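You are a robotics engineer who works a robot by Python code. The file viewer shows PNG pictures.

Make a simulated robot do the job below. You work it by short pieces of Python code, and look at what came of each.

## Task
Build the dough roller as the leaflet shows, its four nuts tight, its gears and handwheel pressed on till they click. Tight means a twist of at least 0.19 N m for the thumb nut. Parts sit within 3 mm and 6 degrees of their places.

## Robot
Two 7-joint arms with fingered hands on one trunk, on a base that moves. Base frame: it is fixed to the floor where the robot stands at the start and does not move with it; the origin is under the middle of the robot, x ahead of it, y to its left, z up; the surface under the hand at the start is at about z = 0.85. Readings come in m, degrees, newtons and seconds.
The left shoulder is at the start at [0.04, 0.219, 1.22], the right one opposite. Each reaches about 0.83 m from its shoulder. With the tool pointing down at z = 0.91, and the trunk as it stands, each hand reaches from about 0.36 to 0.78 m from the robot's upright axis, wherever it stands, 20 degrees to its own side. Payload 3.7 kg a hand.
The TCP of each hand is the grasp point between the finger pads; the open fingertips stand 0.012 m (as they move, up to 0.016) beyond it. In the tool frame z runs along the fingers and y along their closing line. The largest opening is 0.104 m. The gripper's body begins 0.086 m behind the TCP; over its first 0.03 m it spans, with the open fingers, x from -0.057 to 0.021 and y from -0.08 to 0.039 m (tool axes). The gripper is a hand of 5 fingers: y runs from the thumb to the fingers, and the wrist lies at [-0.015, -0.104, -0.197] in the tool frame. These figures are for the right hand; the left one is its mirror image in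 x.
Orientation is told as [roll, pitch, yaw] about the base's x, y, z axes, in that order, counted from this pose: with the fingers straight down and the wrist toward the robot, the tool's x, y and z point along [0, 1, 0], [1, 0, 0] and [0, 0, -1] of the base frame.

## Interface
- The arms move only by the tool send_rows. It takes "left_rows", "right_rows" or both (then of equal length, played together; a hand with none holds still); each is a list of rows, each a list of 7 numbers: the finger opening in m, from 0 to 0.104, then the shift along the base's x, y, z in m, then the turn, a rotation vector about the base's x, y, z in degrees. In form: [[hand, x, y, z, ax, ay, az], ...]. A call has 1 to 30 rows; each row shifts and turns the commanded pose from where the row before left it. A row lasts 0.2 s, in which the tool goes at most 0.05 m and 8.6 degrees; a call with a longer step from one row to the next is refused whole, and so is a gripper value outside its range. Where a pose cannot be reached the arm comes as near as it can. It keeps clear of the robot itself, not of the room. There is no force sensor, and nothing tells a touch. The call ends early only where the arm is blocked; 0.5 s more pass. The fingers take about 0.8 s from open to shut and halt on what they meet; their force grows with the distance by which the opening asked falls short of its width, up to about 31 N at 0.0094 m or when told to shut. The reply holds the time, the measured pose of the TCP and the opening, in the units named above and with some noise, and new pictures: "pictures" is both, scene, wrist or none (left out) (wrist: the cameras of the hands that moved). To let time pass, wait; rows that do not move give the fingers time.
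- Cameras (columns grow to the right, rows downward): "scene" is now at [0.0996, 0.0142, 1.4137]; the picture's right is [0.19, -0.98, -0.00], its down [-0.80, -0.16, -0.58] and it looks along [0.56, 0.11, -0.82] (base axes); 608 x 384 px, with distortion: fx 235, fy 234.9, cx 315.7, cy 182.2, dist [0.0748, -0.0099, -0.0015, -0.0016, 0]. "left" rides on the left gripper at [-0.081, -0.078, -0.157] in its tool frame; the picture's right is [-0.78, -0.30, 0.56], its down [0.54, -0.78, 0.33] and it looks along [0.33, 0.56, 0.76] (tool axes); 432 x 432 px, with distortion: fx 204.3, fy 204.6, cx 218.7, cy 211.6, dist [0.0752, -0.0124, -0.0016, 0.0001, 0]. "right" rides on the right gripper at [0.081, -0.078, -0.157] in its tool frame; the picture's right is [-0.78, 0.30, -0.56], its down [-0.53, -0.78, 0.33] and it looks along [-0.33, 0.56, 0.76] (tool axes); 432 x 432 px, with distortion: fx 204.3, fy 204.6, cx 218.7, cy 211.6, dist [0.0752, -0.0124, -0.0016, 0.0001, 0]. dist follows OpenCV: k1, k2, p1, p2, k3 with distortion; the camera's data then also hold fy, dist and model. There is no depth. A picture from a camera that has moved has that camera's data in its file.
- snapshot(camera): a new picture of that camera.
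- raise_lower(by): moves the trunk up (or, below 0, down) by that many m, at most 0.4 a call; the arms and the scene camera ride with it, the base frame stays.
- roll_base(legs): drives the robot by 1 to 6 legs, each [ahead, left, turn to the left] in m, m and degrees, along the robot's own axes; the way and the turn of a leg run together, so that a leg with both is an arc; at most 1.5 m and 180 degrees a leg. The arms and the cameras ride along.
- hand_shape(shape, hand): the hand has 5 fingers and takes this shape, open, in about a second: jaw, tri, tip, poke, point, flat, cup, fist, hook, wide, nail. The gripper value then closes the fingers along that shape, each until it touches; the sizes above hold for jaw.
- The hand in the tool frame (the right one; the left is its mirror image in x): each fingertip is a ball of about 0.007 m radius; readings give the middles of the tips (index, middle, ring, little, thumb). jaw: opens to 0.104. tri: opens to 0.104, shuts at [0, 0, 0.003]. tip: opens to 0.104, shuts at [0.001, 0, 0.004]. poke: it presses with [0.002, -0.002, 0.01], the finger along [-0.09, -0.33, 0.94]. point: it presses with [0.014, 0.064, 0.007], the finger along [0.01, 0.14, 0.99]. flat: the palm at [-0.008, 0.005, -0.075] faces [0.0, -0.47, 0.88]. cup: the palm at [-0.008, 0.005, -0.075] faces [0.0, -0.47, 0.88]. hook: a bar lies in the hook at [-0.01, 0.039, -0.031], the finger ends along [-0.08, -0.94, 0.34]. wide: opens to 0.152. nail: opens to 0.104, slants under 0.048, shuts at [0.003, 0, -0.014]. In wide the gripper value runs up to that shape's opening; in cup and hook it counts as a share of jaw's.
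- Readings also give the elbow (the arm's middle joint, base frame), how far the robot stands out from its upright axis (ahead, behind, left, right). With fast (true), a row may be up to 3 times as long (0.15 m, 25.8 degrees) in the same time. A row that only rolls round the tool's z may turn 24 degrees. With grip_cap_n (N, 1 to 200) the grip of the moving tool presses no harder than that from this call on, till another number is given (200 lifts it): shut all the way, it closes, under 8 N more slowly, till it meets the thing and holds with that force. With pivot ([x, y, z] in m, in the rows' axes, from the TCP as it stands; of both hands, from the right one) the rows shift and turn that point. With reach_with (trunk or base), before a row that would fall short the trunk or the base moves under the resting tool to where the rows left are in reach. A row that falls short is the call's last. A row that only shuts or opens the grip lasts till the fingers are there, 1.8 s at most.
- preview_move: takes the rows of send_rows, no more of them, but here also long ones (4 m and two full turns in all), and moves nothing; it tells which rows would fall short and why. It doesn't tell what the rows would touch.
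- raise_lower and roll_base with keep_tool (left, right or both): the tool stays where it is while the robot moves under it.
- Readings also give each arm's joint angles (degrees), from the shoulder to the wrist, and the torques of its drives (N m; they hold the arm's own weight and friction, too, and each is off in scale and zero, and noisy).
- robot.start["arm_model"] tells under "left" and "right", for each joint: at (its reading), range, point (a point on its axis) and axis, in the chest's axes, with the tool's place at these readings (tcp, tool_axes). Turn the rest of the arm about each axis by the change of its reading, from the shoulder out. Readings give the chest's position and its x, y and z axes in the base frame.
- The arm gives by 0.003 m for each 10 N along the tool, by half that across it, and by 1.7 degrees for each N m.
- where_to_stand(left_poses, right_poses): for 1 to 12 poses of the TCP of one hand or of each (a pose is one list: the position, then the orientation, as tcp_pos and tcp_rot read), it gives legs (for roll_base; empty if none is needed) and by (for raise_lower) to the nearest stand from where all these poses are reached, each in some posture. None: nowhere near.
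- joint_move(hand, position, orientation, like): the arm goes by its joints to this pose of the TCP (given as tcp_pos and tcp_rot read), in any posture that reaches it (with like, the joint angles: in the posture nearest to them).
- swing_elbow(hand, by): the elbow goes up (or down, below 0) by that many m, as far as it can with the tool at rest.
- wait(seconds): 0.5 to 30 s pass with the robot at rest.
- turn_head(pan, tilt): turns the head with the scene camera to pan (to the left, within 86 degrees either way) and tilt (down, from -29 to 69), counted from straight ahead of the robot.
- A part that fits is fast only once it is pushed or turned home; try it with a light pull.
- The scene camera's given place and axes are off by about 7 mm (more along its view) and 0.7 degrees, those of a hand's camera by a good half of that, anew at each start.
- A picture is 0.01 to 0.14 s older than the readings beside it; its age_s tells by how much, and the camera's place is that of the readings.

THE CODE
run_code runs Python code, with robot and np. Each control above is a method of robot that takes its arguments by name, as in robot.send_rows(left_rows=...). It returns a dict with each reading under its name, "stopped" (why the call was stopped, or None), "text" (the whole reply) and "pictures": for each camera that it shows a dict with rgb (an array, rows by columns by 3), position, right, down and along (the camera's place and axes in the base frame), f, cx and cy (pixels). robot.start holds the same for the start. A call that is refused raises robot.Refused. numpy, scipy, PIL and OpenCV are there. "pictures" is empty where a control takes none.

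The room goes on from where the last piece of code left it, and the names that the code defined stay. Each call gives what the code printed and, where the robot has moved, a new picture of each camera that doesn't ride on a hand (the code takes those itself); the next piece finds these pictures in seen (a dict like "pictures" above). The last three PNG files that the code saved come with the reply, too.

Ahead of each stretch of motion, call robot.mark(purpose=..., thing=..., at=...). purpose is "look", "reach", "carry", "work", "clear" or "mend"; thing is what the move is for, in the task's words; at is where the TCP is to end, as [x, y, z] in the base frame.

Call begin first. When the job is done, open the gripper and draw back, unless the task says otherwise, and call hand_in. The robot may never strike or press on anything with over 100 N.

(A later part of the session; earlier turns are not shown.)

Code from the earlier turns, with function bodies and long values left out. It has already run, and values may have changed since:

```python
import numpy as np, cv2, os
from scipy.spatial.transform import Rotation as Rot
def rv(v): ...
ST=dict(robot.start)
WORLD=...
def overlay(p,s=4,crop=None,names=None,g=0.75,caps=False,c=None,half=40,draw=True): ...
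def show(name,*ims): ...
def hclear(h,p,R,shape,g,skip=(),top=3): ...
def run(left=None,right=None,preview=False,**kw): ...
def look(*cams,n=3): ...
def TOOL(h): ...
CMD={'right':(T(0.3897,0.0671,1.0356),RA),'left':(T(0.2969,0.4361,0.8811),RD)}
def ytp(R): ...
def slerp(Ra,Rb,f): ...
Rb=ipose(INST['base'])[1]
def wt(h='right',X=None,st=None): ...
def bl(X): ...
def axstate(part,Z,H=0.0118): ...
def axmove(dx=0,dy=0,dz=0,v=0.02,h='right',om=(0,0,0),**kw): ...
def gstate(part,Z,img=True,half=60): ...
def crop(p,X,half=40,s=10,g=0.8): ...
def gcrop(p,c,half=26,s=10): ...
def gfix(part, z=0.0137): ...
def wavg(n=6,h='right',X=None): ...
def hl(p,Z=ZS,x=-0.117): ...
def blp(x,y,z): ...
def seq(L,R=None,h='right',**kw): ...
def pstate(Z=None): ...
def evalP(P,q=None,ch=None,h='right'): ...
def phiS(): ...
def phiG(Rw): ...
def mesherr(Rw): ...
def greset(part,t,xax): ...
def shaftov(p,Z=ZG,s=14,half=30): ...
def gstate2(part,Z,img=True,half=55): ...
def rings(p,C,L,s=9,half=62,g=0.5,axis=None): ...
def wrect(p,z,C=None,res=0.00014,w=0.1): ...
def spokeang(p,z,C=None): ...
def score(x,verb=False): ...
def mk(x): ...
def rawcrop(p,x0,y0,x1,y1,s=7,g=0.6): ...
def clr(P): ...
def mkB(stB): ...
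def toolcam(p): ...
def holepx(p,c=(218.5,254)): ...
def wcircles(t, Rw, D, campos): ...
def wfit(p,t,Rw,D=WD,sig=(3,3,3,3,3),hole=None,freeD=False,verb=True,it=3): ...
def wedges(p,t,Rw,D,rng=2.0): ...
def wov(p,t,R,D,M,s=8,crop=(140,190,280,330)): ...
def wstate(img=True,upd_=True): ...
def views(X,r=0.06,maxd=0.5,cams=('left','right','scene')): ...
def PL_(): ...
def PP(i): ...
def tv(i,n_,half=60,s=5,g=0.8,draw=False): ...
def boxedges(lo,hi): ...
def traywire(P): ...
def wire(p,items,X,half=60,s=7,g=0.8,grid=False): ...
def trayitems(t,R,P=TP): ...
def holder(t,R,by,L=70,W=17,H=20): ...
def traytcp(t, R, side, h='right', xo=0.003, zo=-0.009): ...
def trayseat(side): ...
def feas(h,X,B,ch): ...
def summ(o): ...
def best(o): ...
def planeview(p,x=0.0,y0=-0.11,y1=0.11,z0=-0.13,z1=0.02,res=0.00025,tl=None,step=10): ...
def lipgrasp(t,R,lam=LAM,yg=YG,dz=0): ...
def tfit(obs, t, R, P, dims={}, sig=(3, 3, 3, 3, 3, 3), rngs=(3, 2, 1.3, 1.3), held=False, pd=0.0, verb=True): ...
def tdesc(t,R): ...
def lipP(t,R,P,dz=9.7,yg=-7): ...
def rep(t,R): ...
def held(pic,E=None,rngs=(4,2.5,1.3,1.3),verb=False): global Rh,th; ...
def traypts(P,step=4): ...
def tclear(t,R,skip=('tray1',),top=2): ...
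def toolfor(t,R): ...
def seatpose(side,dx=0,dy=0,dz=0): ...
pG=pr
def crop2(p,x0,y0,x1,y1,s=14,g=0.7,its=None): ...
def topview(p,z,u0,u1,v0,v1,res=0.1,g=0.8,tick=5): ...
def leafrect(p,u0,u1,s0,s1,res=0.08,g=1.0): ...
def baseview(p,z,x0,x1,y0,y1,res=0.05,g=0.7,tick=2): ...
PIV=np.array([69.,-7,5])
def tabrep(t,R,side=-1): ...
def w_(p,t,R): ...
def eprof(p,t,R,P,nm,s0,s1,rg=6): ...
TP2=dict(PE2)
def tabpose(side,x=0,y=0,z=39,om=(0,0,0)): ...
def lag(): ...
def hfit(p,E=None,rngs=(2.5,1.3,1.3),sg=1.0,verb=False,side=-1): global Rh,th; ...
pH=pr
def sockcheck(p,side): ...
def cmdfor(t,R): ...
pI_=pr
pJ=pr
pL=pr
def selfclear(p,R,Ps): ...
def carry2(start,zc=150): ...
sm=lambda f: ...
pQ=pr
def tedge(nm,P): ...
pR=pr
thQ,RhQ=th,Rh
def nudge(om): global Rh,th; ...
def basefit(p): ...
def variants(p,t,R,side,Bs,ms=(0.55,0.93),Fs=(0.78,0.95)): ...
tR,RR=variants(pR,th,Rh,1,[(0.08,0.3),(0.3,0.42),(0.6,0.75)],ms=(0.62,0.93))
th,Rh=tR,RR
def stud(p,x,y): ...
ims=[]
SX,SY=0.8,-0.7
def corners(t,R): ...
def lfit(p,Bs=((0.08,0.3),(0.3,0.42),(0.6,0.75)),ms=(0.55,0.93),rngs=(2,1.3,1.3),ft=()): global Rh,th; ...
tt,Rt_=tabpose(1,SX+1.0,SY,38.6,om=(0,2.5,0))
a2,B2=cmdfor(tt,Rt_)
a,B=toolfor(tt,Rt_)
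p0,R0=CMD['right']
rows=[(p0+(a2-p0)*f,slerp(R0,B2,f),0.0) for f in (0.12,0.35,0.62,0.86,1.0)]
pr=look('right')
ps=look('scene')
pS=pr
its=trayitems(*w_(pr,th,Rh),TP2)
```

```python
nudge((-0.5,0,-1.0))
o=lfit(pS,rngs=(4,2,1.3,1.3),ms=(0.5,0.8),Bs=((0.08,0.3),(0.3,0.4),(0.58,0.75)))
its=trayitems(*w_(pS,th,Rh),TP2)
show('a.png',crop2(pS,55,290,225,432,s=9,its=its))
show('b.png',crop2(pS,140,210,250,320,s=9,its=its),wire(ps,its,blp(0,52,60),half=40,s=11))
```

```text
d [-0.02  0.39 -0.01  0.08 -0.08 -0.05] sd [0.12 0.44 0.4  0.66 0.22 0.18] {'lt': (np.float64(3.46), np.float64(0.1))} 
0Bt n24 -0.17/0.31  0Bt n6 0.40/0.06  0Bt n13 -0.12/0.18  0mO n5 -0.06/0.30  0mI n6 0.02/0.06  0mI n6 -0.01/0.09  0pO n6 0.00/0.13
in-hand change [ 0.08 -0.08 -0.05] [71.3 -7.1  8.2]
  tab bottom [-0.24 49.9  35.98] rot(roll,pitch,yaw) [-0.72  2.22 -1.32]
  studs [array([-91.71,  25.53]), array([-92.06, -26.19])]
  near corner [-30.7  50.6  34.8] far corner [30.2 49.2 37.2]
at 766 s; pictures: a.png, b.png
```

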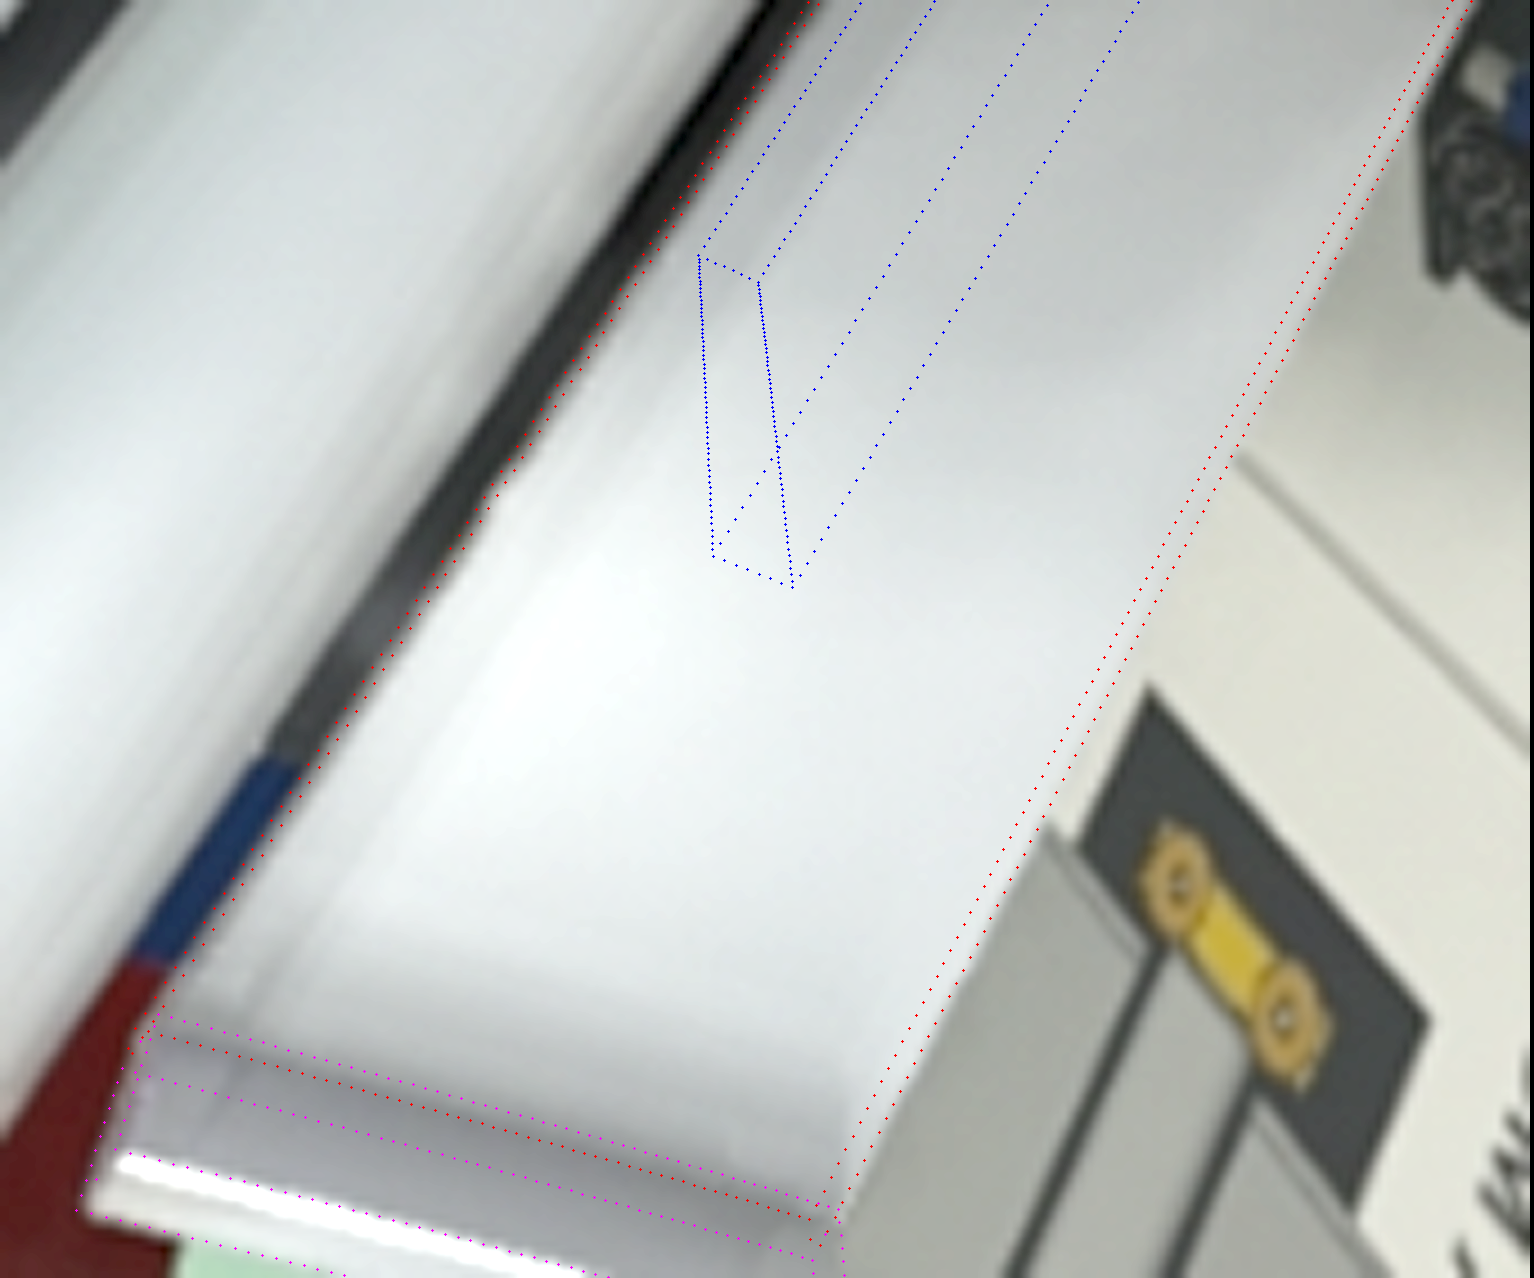

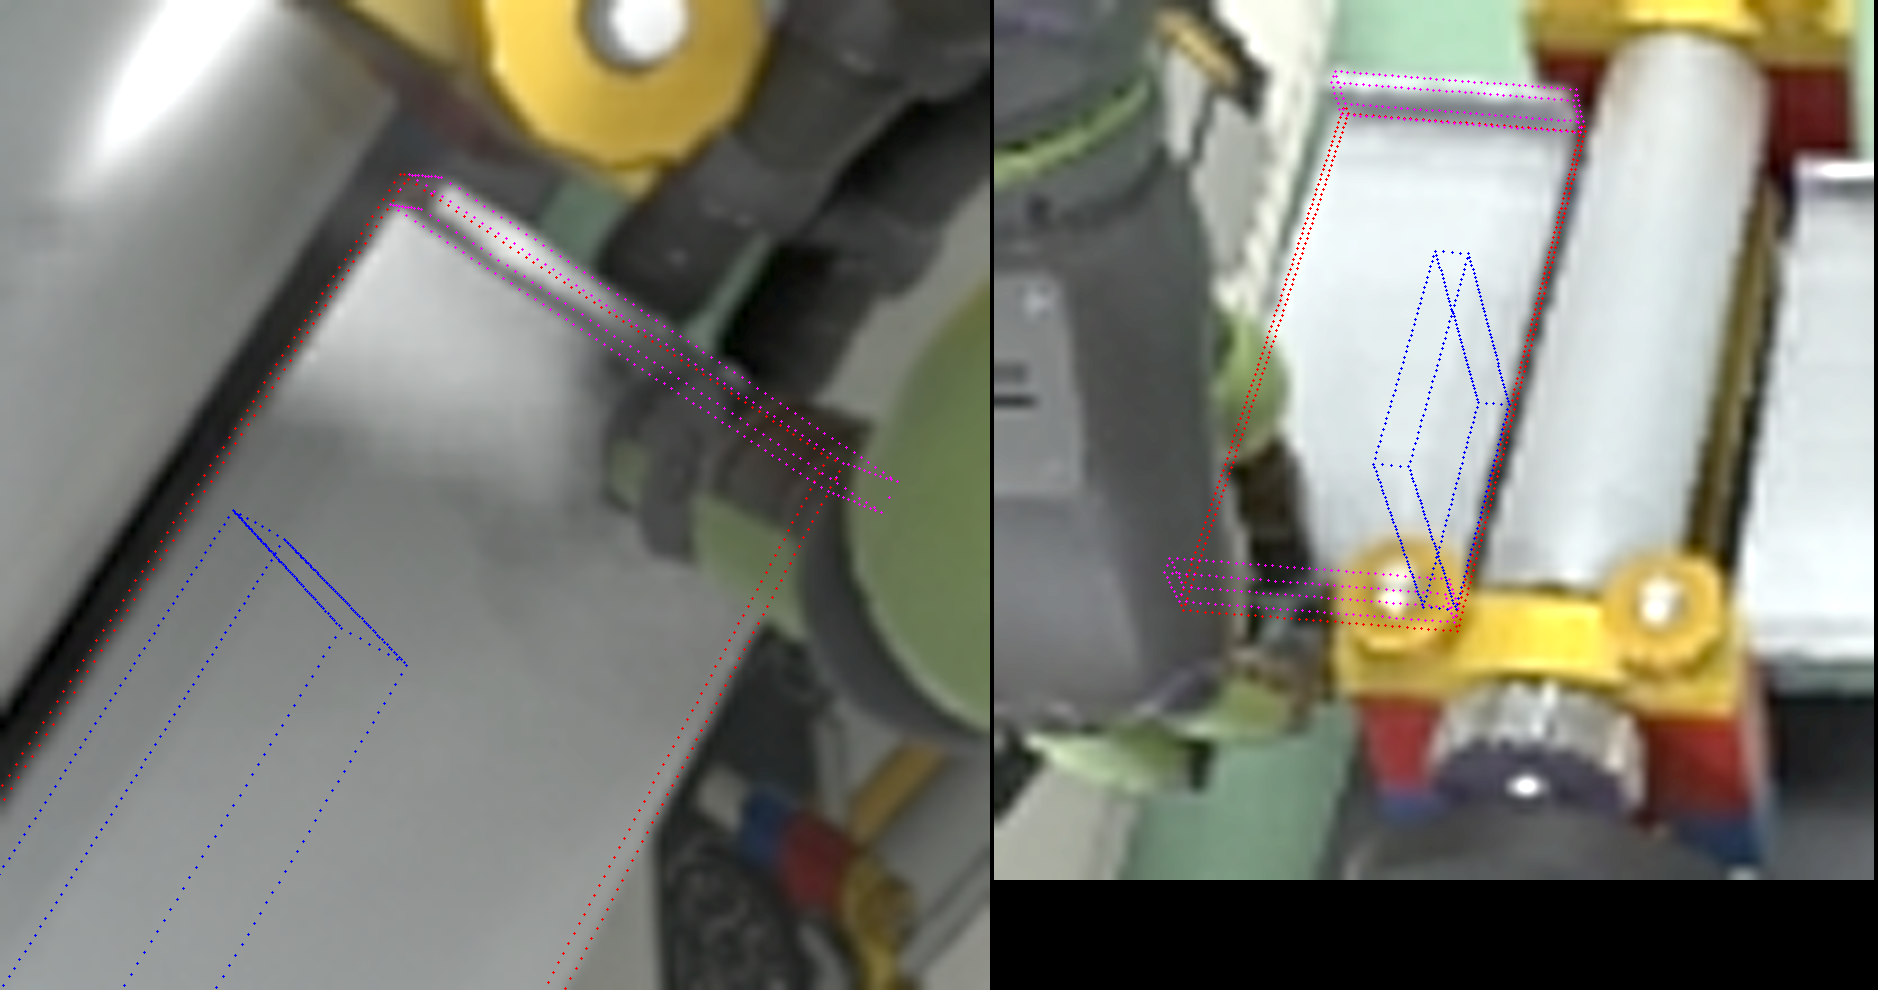

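```python
th0,Rh0=th,Rh
o=lfit(pS,rngs=(1.3,1.3),ms=(0.42,0.93),Bs=((0.08,0.2),(0.2,0.4),(0.58,0.75)))
SX,SY=0.2,-0.7
tt,Rt_=tabpose(1,SX+0.9,SY,36.6,om=(-0.3,2.2,0)); corners(tt,Rt_)
a2,B2=cmdfor(tt,Rt_); p0,R0=CMD['right']; print((Rb.T@(a2-p0)*1e3).round(2))
run(right=[(p0+(a2-p0)*f,slerp(R0,B2,f),0.0) for f in (0.5,1.0)]); wt(); print(ST['right_fingertips'])
pr=look('right'); pT=pr
o=lfit(pr,rngs=(4,2,1.3,1.3),ms=(0.5,0.8),Bs=((0.08,0.2),(0.2,0.4),(0.58,0.75)))
show('a.png',crop2(pr,55,210,255,432,s=6,its=trayitems(*w_(pr,th,Rh),TP2)))
```

```text
d [ 0.06  0.13 -0.01 -0.07  0.02  0.13] sd [0.12 0.4  0.4  0.42 0.2  0.16] {'lt': (np.float64(3.45), np.float64(0.08))} 
0Bt n13 -0.16/0.09  0Bt n16 0.31/0.30  0Bt n13 -0.09/0.20  0mO n8 -0.05/0.28  0mI n10 0.03/0.10  0mI n11 -0.02/0.09  0pO n6 -0.00/0.13
in-hand change [-0.07  0.02  0.13] [71.2 -7.3  8.2]
  tab bottom [-0.25 50.02 35.99] rot(roll,pitch,yaw) [-0.79  2.23 -1.2 ]
  studs [array([-91.71,  25.53]), array([-92.06, -26.19])]
  near corner [-30.7  50.7  34.8] far corner [30.2 49.4 37.2]
  near corner [-29.4  51.3  35.4] far corner [31.6 51.3 37.8]
[1.13 0.4  0.54]
right uvz [415.5 158.5 966.9] rpy [  1.1  22.7 178.8] gap 0.0048 E [ 462. -118. 1217.] q [87.3, 21.9, -93.5, 91.3, 101.5, -83.8, -80.0] t 766.3
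   off [-1.6  1.8  0.7] [0.2 0.  0.2]
   F tool [ 0.3 -0.4 -1.3] Mz 0.014
[[0.0078, 0.0084, 0.0025], [-0.0087, 0.0074, 0.0029], [-0.025, -0.0049, -0.0646], [-0.0367, -0.0053, -0.0697], [-0.0006, -0.0086, 0.0025]]
d [-0.04  0.11 -0.01 -0.06 -0.03 -0.23] sd [0.11 0.43 0.4  0.62 0.21 0.16] {'lt': (np.float64(3.47), np.float64(0.09))} 
0Bt n13 -0.09/0.10  0Bt n9 0.27/0.34  0Bt n13 -0.08/0.25  0mO n6 -0.05/0.23  0mI n6 0.02/0.08  0mI n6 -0.02/0.08  0pO n6 0.01/0.10
in-hand change [-0.06 -0.03 -0.23] [71.3 -7.4  8.2]
  tab bottom [ 2.77 51.39 37.82] rot(roll,pitch,yaw) [-0.41  2.29 -0.19]
  studs [array([-90.48,  26.47]), array([-90.67, -25.7 ])]
  near corner [-27.7  51.5  36.6] far corner [33.2 51.3 39. ]
at 766 s; pictures: scene, a.png
```

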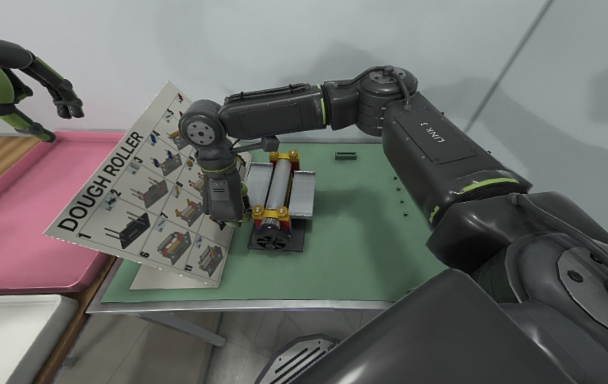

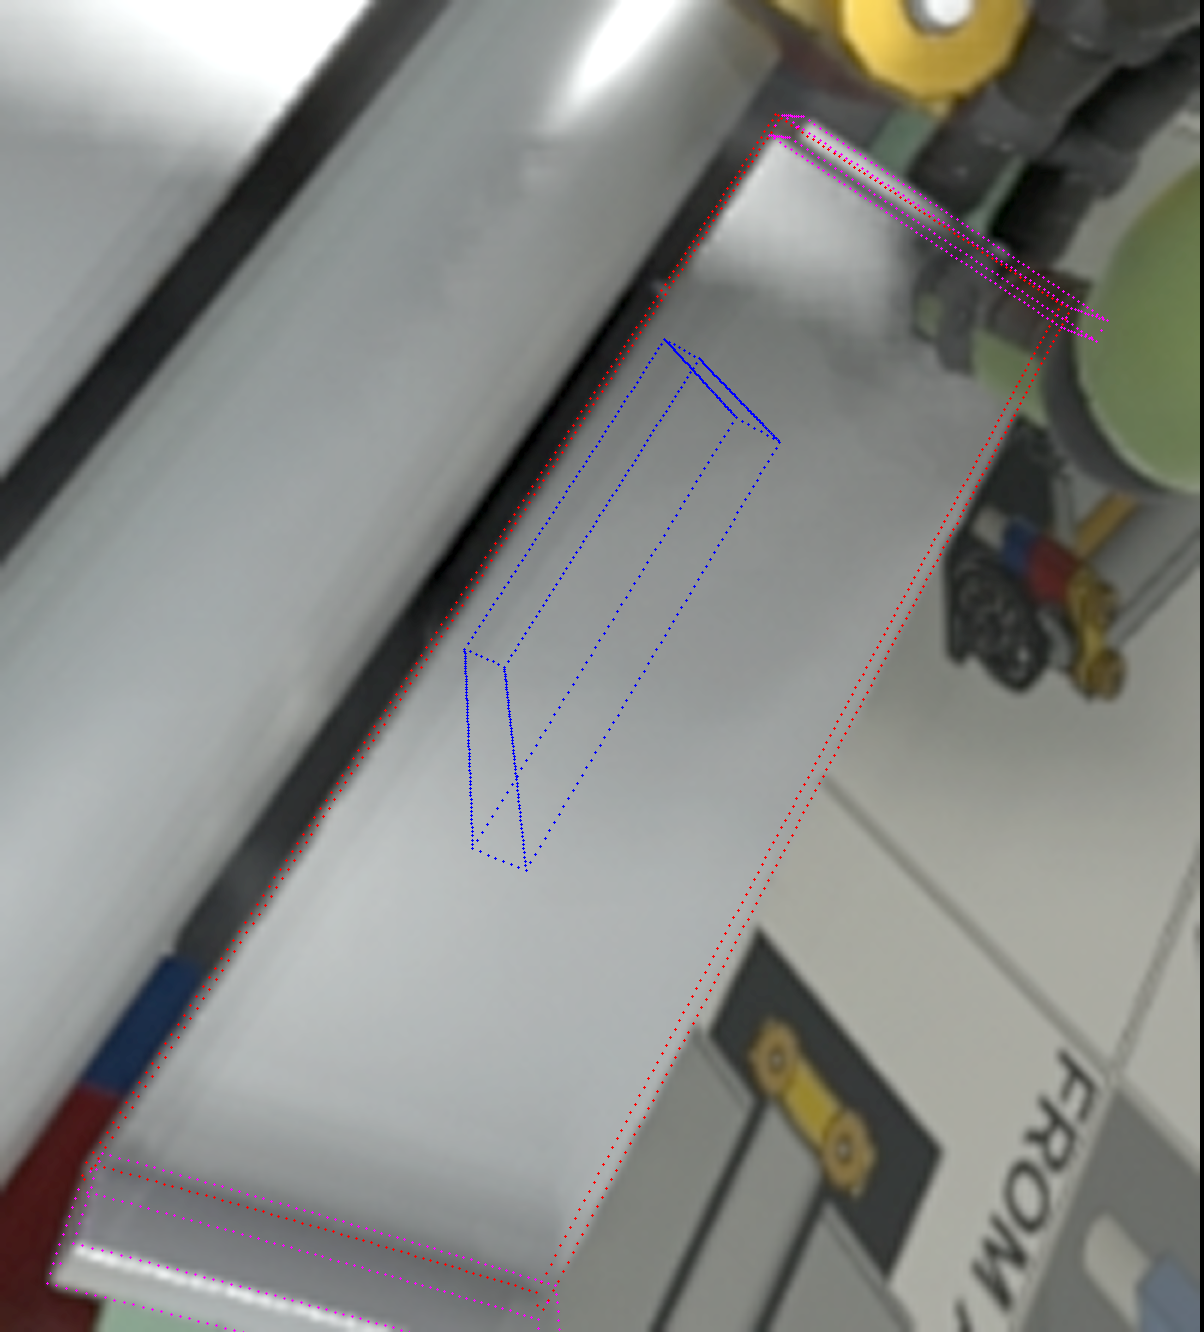

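```python
rows=[]
for x,z,pt in ((2.5,36.0,2.2),(2.1,34.6,2.1),(1.4,33.4,1.4),(1.3,32.0,0.6),(1.4,30.5,0.2)):
    a,B=cmdfor(*tabpose(1,x,-0.2,z,om=(-0.3,pt,0))); rows.append((a,B,0.0))
p0,R0=CMD['right']; print([(Rb.T@(r_[0]-p0)*1e3).round(1) for r_ in rows])
run(right=rows); wt(); print(ST['right_fingertips'])
pr=look('right'); pU=pr
i0=crop2(pr,55,210,255,432,s=4,its=trayitems(*w_(pr,th,Rh),TP2))
o=lfit(pr,rngs=(4,2,1.3,1.3),ms=(0.5,0.8),Bs=((0.08,0.2),(0.2,0.4),(0.58,0.75)))
show('a.png',i0,crop2(pr,55,210,255,432,s=5,its=trayitems(*w_(pr,th,Rh),TP2)))
```

```text
[array([-0.2,  0.3, -1.7]), array([-0.5,  0.3, -3. ]), array([-0.3,  0.3, -3.3]), array([ 0.7,  0.3, -3.7]), array([ 1.3,  0.3, -4.7])]
right uvz [415.1 158.2 963.7] rpy [  1.5  20.5 178.9] gap 0.0055 E [ 462. -120. 1213.] q [86.3, 21.8, -92.9, 89.5, 102.9, -84.3, -81.9] t 767.5
   off [-3.3  1.3  2.2] [-0.2  0.1 -0. ]
   F tool [-0.1 -1.6  1.9] Mz 0.044
[[0.0078, 0.0084, 0.0025], [-0.0087, 0.0074, 0.0029], [-0.025, -0.0049, -0.0646], [-0.0367, -0.0053, -0.0697], [-0.0001, -0.0073, 0.0016]]
d [ 0.43 -0.11 -0.   -0.71  1.79 -0.56] sd [0.14 0.48 0.39 0.88 0.29 0.2 ] {'lt': (np.float64(3.56), np.float64(0.3))} 
0Bt n14 -0.39/0.35  0Bt n13 0.54/0.24  0Bt n13 -0.15/0.30  0mI n5 -0.05/0.37  0mI n6 -0.01/0.08  0pO n6 -0.00/0.07
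in-hand change [-0.71  1.79 -0.56] [70.7 -7.3  8.3]
  tab bottom [ 1.3  51.43 33.54] rot(roll,pitch,yaw) [-0.75  2.01 -0.65]
  studs [array([-91.2 ,  26.39]), array([-91.46, -25.47])]
  near corner [-29.2  51.8  32.5] far corner [31.8 51.1 34.6]
at 768 s; pictures: scene, a.png
```

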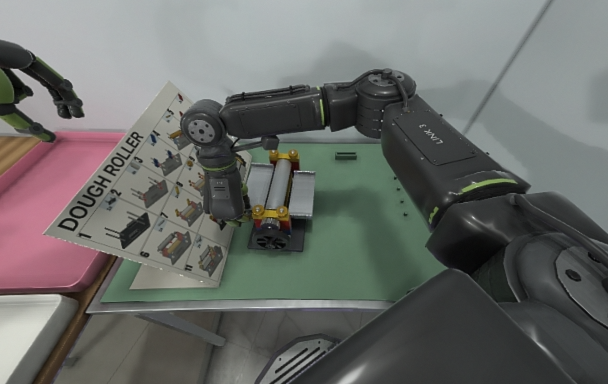

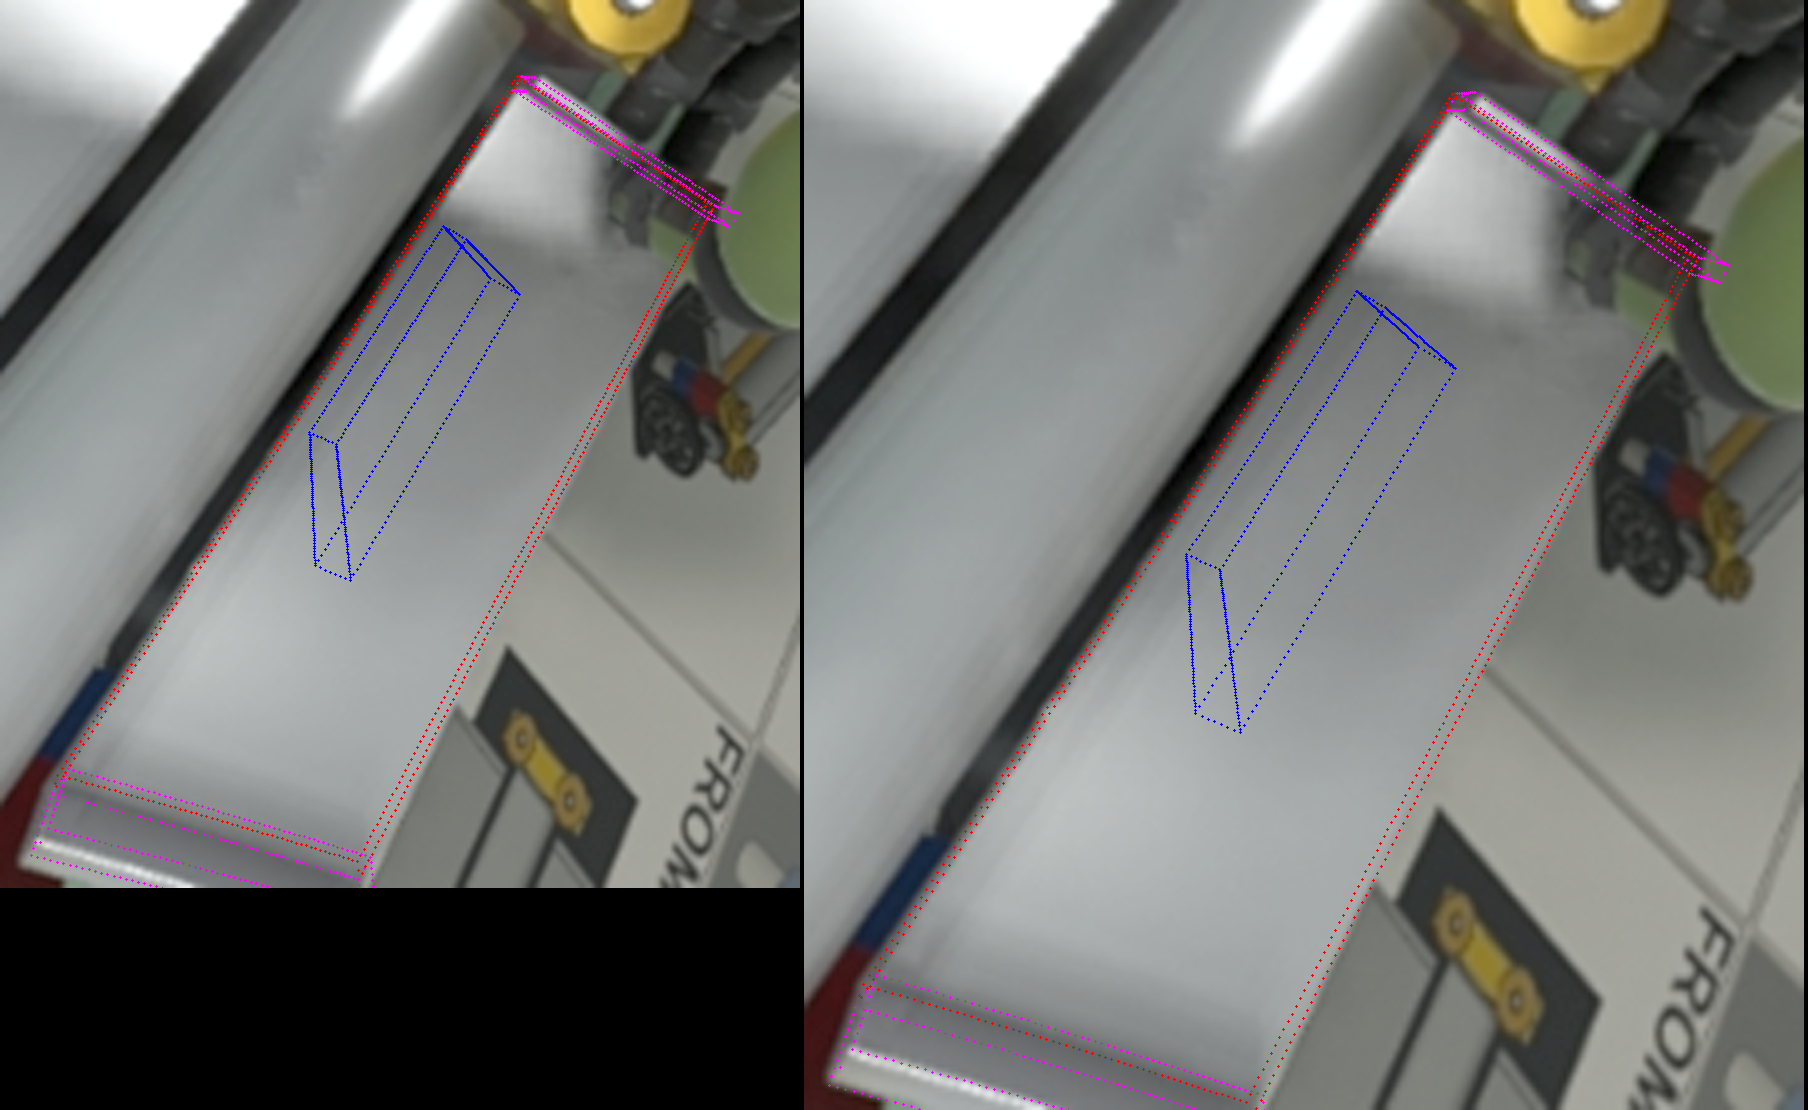

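```python
E_=[('Bt',0.08,0.2),('Bt',0.2,0.4),('Bt',0.58,0.75),('mI',0.5,0.72),('mI',0.72,0.94),('pO',0.75,0.95),('mO',0.68,0.82)]
for ex in ([],[('Ft',0.8,0.95)]):
    t_,R_,_=tfit2([(pU,E_+ex)],th,Rh,TP2,held=True,rngs=(1.5,1.3),sig=(1,2,0.6,5,3,3),piv=PIV); print((R_.T@(-t_)*1e3).round(1)); tabrep(*w_(pU,t_,R_),1); corners(*w_(pU,t_,R_))
tw,Rw=w_(pU,t_,R_)
for e in (('Bt',0.03,0.12),('Bt',0.13,0.2),('Bt',0.25,0.38),('Bt',0.62,0.74),('Ft',0.05,0.15),('Ft',0.8,0.95)): eprof(pU,tw,Rw,TP2,*e,rg=4)
show('a.png',crop2(pU,55,330,165,432,s=12,its=trayitems(tw,Rw,TP2)))
```

```text
d [ 0.01  0.21  0.03 -0.62  0.08 -0.04] sd [0.12 0.51 0.58 0.58 0.3  0.2 ] {} 
0Bt n14 -0.41/0.33  0Bt n14 0.57/0.23  0Bt n13 -0.16/0.30  0mI n8 -0.01/0.31  0mI n10 0.02/0.05  0pO n6 -0.00/0.08  0mO n1 -0.61/0.00
[70.7 -7.5  8.2]
  tab bottom [ 1.38 51.95 33.54] rot(roll,pitch,yaw) [-1.37  2.09 -0.68]
  near corner [-29.1  52.3  32.4] far corner [31.9 51.6 34.7]
d [-0.12 -0.95 -0.99  0.24  0.42 -0.44] sd [0.1  0.25 0.79 0.38 0.45 0.18] {} 
0Bt n14 -0.48/0.36  0Bt n13 0.53/0.25  0Bt n13 0.02/0.29  0mI n7 0.07/0.17  0mI n10 -0.01/0.08  0pO n6 0.00/0.07  0mO n1 -0.62/0.00  0Ft n12 -0.07/0.11
[70.8 -6.3  9.3]
  tab bottom [ 1.86 51.55 33.13] rot(roll,pitch,yaw) [-0.51  2.42 -1.09]
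  near corner [-28.6  52.1  31.8] far corner [32.3 51.  34.4]
Bt 0.03 0.12 px/mm 1.18
  o -4.0 -3.5 -3.0 -2.5 -2.0 -1.5 -1.0 -0.5  0.0  0.5  1.0  1.5  2.0  2.5  3.0  3.5  4.0
  Y   84   83   80   78   81   93  109  122  126  126  125  125  125  125  125  124  123
  C    5    4    4    4    4    5    5    5    4    4    3    3    2    2    2    2    2
Bt 0.13 0.2 px/mm 1.14
  o -4.0 -3.5 -3.0 -2.5 -2.0 -1.5 -1.0 -0.5  0.0  0.5  1.0  1.5  2.0  2.5  3.0  3.5  4.0
  Y   83   83   83   82   79   78   83   98  116  130  137  140  140  140  140  140  140
  C    4    4    4    4    4    4    4    4    4    4    3    3    3    3    3    2    2
Bt 0.25 0.38 px/mm 1.09
  o -4.0 -3.5 -3.0 -2.5 -2.0 -1.5 -1.0 -0.5  0.0  0.5  1.0  1.5  2.0  2.5  3.0  3.5  4.0
  Y  120  123  124  123  122  122  122  121  122  125  128  131  132  133  133  133  133
  C    5    5    5    5    5    5    5    5    4    3    3    3    3    2    3    3    3
Bt 0.62 0.74 px/mm 0.97
  o -4.0 -3.5 -3.0 -2.5 -2.0 -1.5 -1.0 -0.5  0.0  0.5  1.0  1.5  2.0  2.5  3.0  3.5  4.0
  Y   44   45   48   50   53   55   61   70   82   93  100  101  101  100  100   99   99
  C    3    3    3    3    3    3    3    3    3    3    2    2    2    2    2    2    2
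Ft 0.05 0.15 px/mm 1.43
  o -4.0 -3.5 -3.0 -2.5 -2.0 -1.5 -1.0 -0.5  0.0  0.5  1.0  1.5  2.0  2.5  3.0  3.5  4.0
  Y   20   19   21   29   43   61   75   88  102  116  124  127  128  129  130  130  130
  C   -3   -3   -2   -2   -1   -0    0    1    1    2    2    2    2    2    2    2    2
Ft 0.8 0.95 px/mm 1.10
  o -4.0 -3.5 -3.0 -2.5 -2.0 -1.5 -1.0 -0.5  0.0  0.5  1.0  1.5  2.0  2.5  3.0  3.5  4.0
  Y   22   22   22   22   23   28   42   69  108  150  180  190  188  184  181  179  178
  C    1    0    0    1    1    1    1    1    2    2    2    2    2    2    3    3    3
at 768 s; pictures: a.png
```

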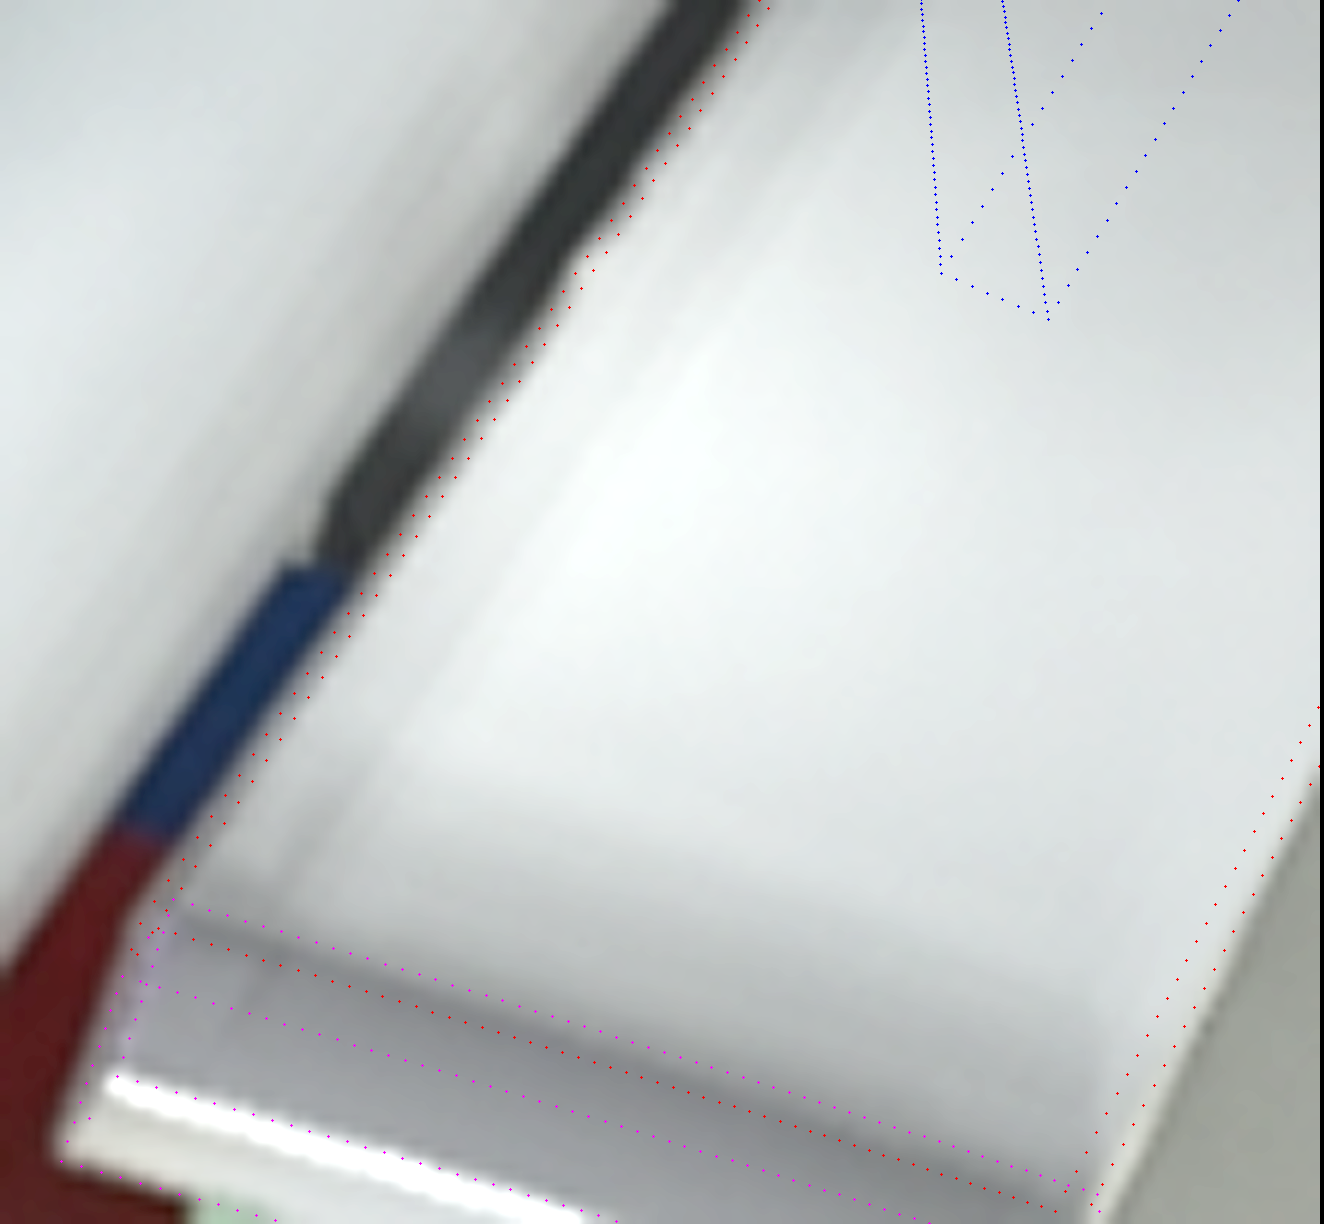

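```python
def npose(x,y,z,om):
    R=trayseat(1)[1]@rv(np.array(om,float)); return blp(x,y,z)-R@np.array([30.5,TP2['by'],-TP2['bh']])*1e-3,R
corners(*w_(pU,th,Rh)); rows=[]
for x,z,pt,yw in ((-29.6,32.5,3.5,-0.4),(-30.9,32.3,3.6,0.0),(-31.1,31.8,2.5,0.1),(-30.9,31.0,1.3,0.1),(-30.5,29.5,0.5,0.0)):
    a,B=cmdfor(*npose(x,52.0,z,(-0.75,pt,yw))); rows.append((a,B,0.0))
p0,R0=CMD['right']; print([(Rb.T@(r_[0]-p0)*1e3).round(1) for r_ in rows])
run(right=rows); wt(); print(ST['right_fingertips'])
pr=look('right'); pV=pr
i0=crop2(pr,55,210,255,432,s=4,its=trayitems(*w_(pr,th,Rh),TP2))
EV=[('Bt',0.14,0.22),('Bt',0.6,0.75),('mI',0.55,0.74),('mI',0.74,0.94),('pO',0.75,0.95),('Ft',0.8,0.95)]
def vfit(p,rngs=(4,2,1.3,1.3),E=None):
    global th,Rh
    t_,R_,_=tfit2([(p,E or EV)],th,Rh,TP2,held=True,rngs=rngs,sig=(1,1,0.4,5,3,3),piv=PIV)
    print('in-hand change',np.degrees(Rot.from_matrix(Rh.T@R_).as_rotvec()).round(2),(R_.T@(-t_)*1e3).round(1)); th,Rh=t_,R_
    tabrep(*w_(p,th,Rh),1); print('  studs',[stud(p,-92,y)[0] for y in (26,-26)]); return corners(*w_(p,th,Rh))
o=vfit(pr,rngs=(6,3,1.3,1.3))
show('a.png',i0,crop2(pr,55,210,255,432,s=5,its=trayitems(*w_(pr,th,Rh),TP2)))
```

```text
near corner [-29.2  51.8  32.5] far corner [31.8 51.1 34.6]
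[array([-2.4,  0.1, -1.1]), array([-3.9, -0.2, -1.4]), array([-2.7, -0.3, -1. ]), array([-1. , -0.3, -1. ]), array([ 0.5, -0.3, -1.9])]
right uvz [414.  157.9 962. ] rpy [  1.5  19.2 179.9] gap 0.0054 E [ 459. -116. 1208.] q [85.6, 21.7, -92.5, 88.4, 103.7, -84.9, -83.8] t 768.9
   off [-4.9  1.3  2.3] [-0.3 -0.1  0.3]
   F tool [-0.1 -1.9  2.5] Mz 0.085
[[0.0086, 0.0074, 0.0025], [-0.0087, 0.0074, 0.0029], [-0.025, -0.0049, -0.0646], [-0.0367, -0.0053, -0.0697], [-0.0001, -0.0073, 0.0016]]
d [ 0.21 -0.57 -0.02  1.02  1.68 -0.94] sd [0.11 0.17 0.38 0.54 0.3  0.23] {} 
0Bt n9 0.11/0.50  0Bt n11 0.03/0.29  0mI n3 -0.28/0.49  0mI n9 0.07/0.21  0pO n6 0.00/0.10  0Ft n12 0.02/0.27
in-hand change [ 1.02  1.68 -0.94] [70.4 -6.6  8.3]
  tab bottom [ 0.87 50.9  32.16] rot(roll,pitch,yaw) [ 0.3   2.43 -0.6 ]
  studs [array([-91.05,  26.61]), array([-91.25, -25.4 ])]
  near corner [-29.6  51.2  30.9] far corner [31.3 50.6 33.5]
at 769 s; pictures: scene, a.png
```

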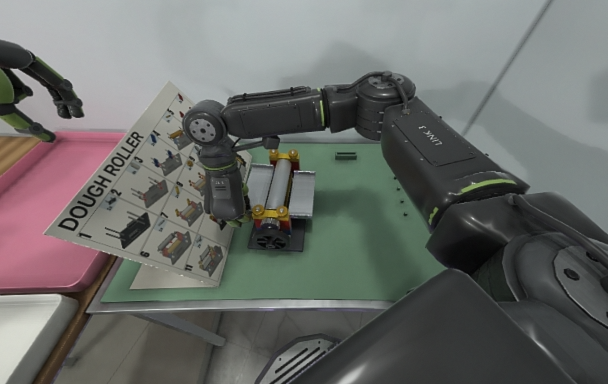

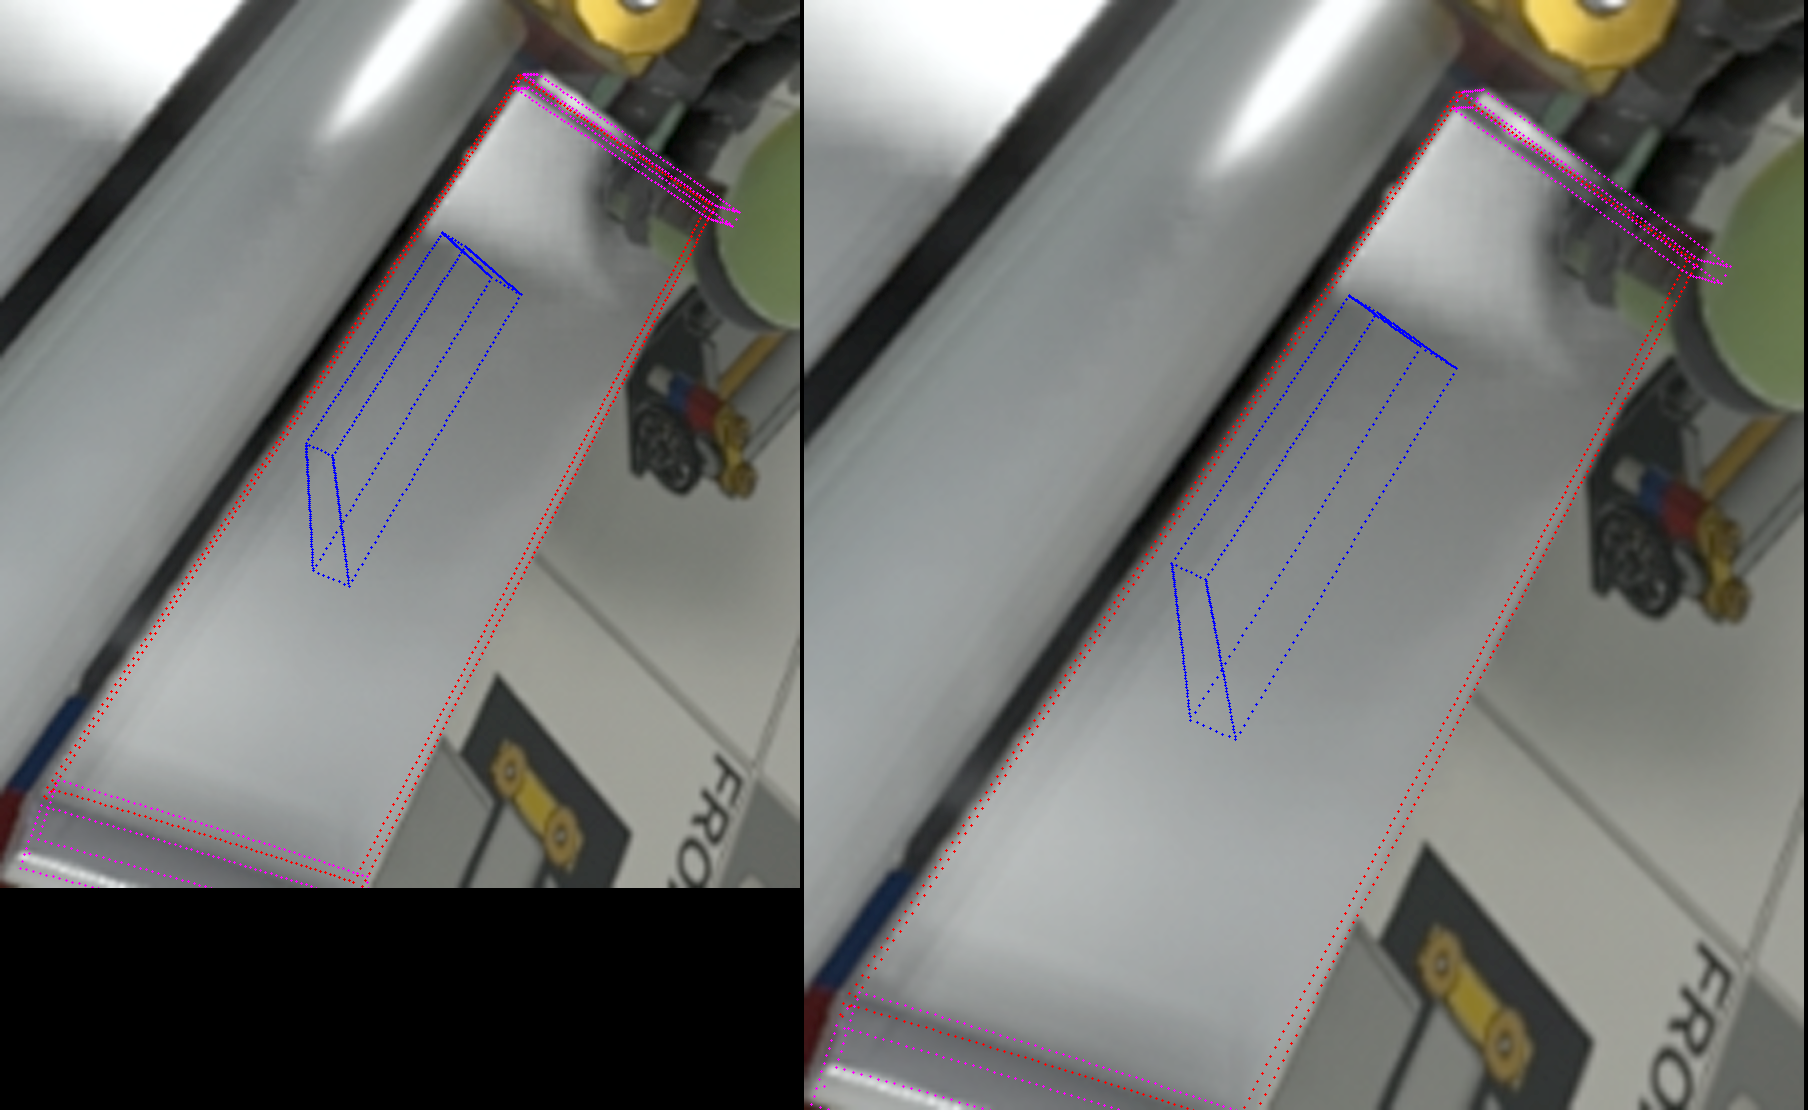

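```python
a,B=TOOL('right'); piv=a+B@th+(B@Rh)@np.array([30.5,TP2['by'],-TP2['bh']])*1e-3
def turn(piv,om,d=(0,0,0),fs=(0.5,1.0)):
    p0,R0=CMD['right']; a,B=TOOL('right'); o=[]
    for f in fs:
        Rr=rv(Rb@np.array(om,float)*f); o.append((p0+(piv+Rr@(a-piv)-a)+Rb@np.array(d,float)*1e-3*f,Rr@R0,0.0))
    return o
rows=turn(piv,(0,-3.5,0),(-0.6,0,0.6),(0.35,0.75,1.0)); print([(Rb.T@(r_[0]-CMD['right'][0])*1e3).round(1) for r_ in rows])
run(right=rows); wt(); print(ST['right_fingertips'])
pr=look('right'); ps=look('scene'); pW=pr
i0=crop2(pr,55,210,255,432,s=4,its=trayitems(*w_(pr,th,Rh),TP2))
o=vfit(pr,rngs=(8,4,2,1.3,1.3))
show('a.png',i0,crop2(pr,55,210,255,432,s=5,its=trayitems(*w_(pr,th,Rh),TP2)))
```

```text
[array([-1.8,  0. , -0.7]), array([-3.8, -0. , -1.6]), array([-5. ,  0. , -2.2])]
right uvz [410.1 158.7 958.4] rpy [  1.7  22.8 179.9] gap 0.0055 E [ 462. -118. 1207.] q [86.2, 21.2, -93.8, 91.4, 100.5, -83.8, -80.1] t 769.9
   off [-3.8  1.7  0.9] [-0.2 -0.2  0.2]
   F tool [-0.4  0.4 -0.3] Mz 0.005
[[0.009, 0.0075, 0.0026], [-0.0087, 0.0074, 0.0029], [-0.025, -0.0049, -0.0646], [-0.0367, -0.0053, -0.0697], [-0.0001, -0.0073, 0.0016]]
d [-0.5   0.03 -0.27 -1.18 -1.49 -0.45] sd [0.1  0.2  0.45 0.35 0.26 0.14] {} 
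0Bt n9 -0.05/0.21  0Bt n11 0.08/0.39  0mI n8 0.02/0.07  0mI n9 -0.02/0.04  0pO n6 0.02/0.04  0Ft n12 0.03/0.44
in-hand change [-1.18 -1.49 -0.45] [71.  -6.7  8.5]
  tab bottom [-0.42 50.94 30.81] rot(roll,pitch,yaw) [-0.88  4.41 -1.08]
  studs [array([-91.64,  25.78]), array([-91.99, -26.11])]
  near corner [-30.8  51.5  28.5] far corner [30.  50.3 33.2]
at 770 s; pictures: scene, a.png
```

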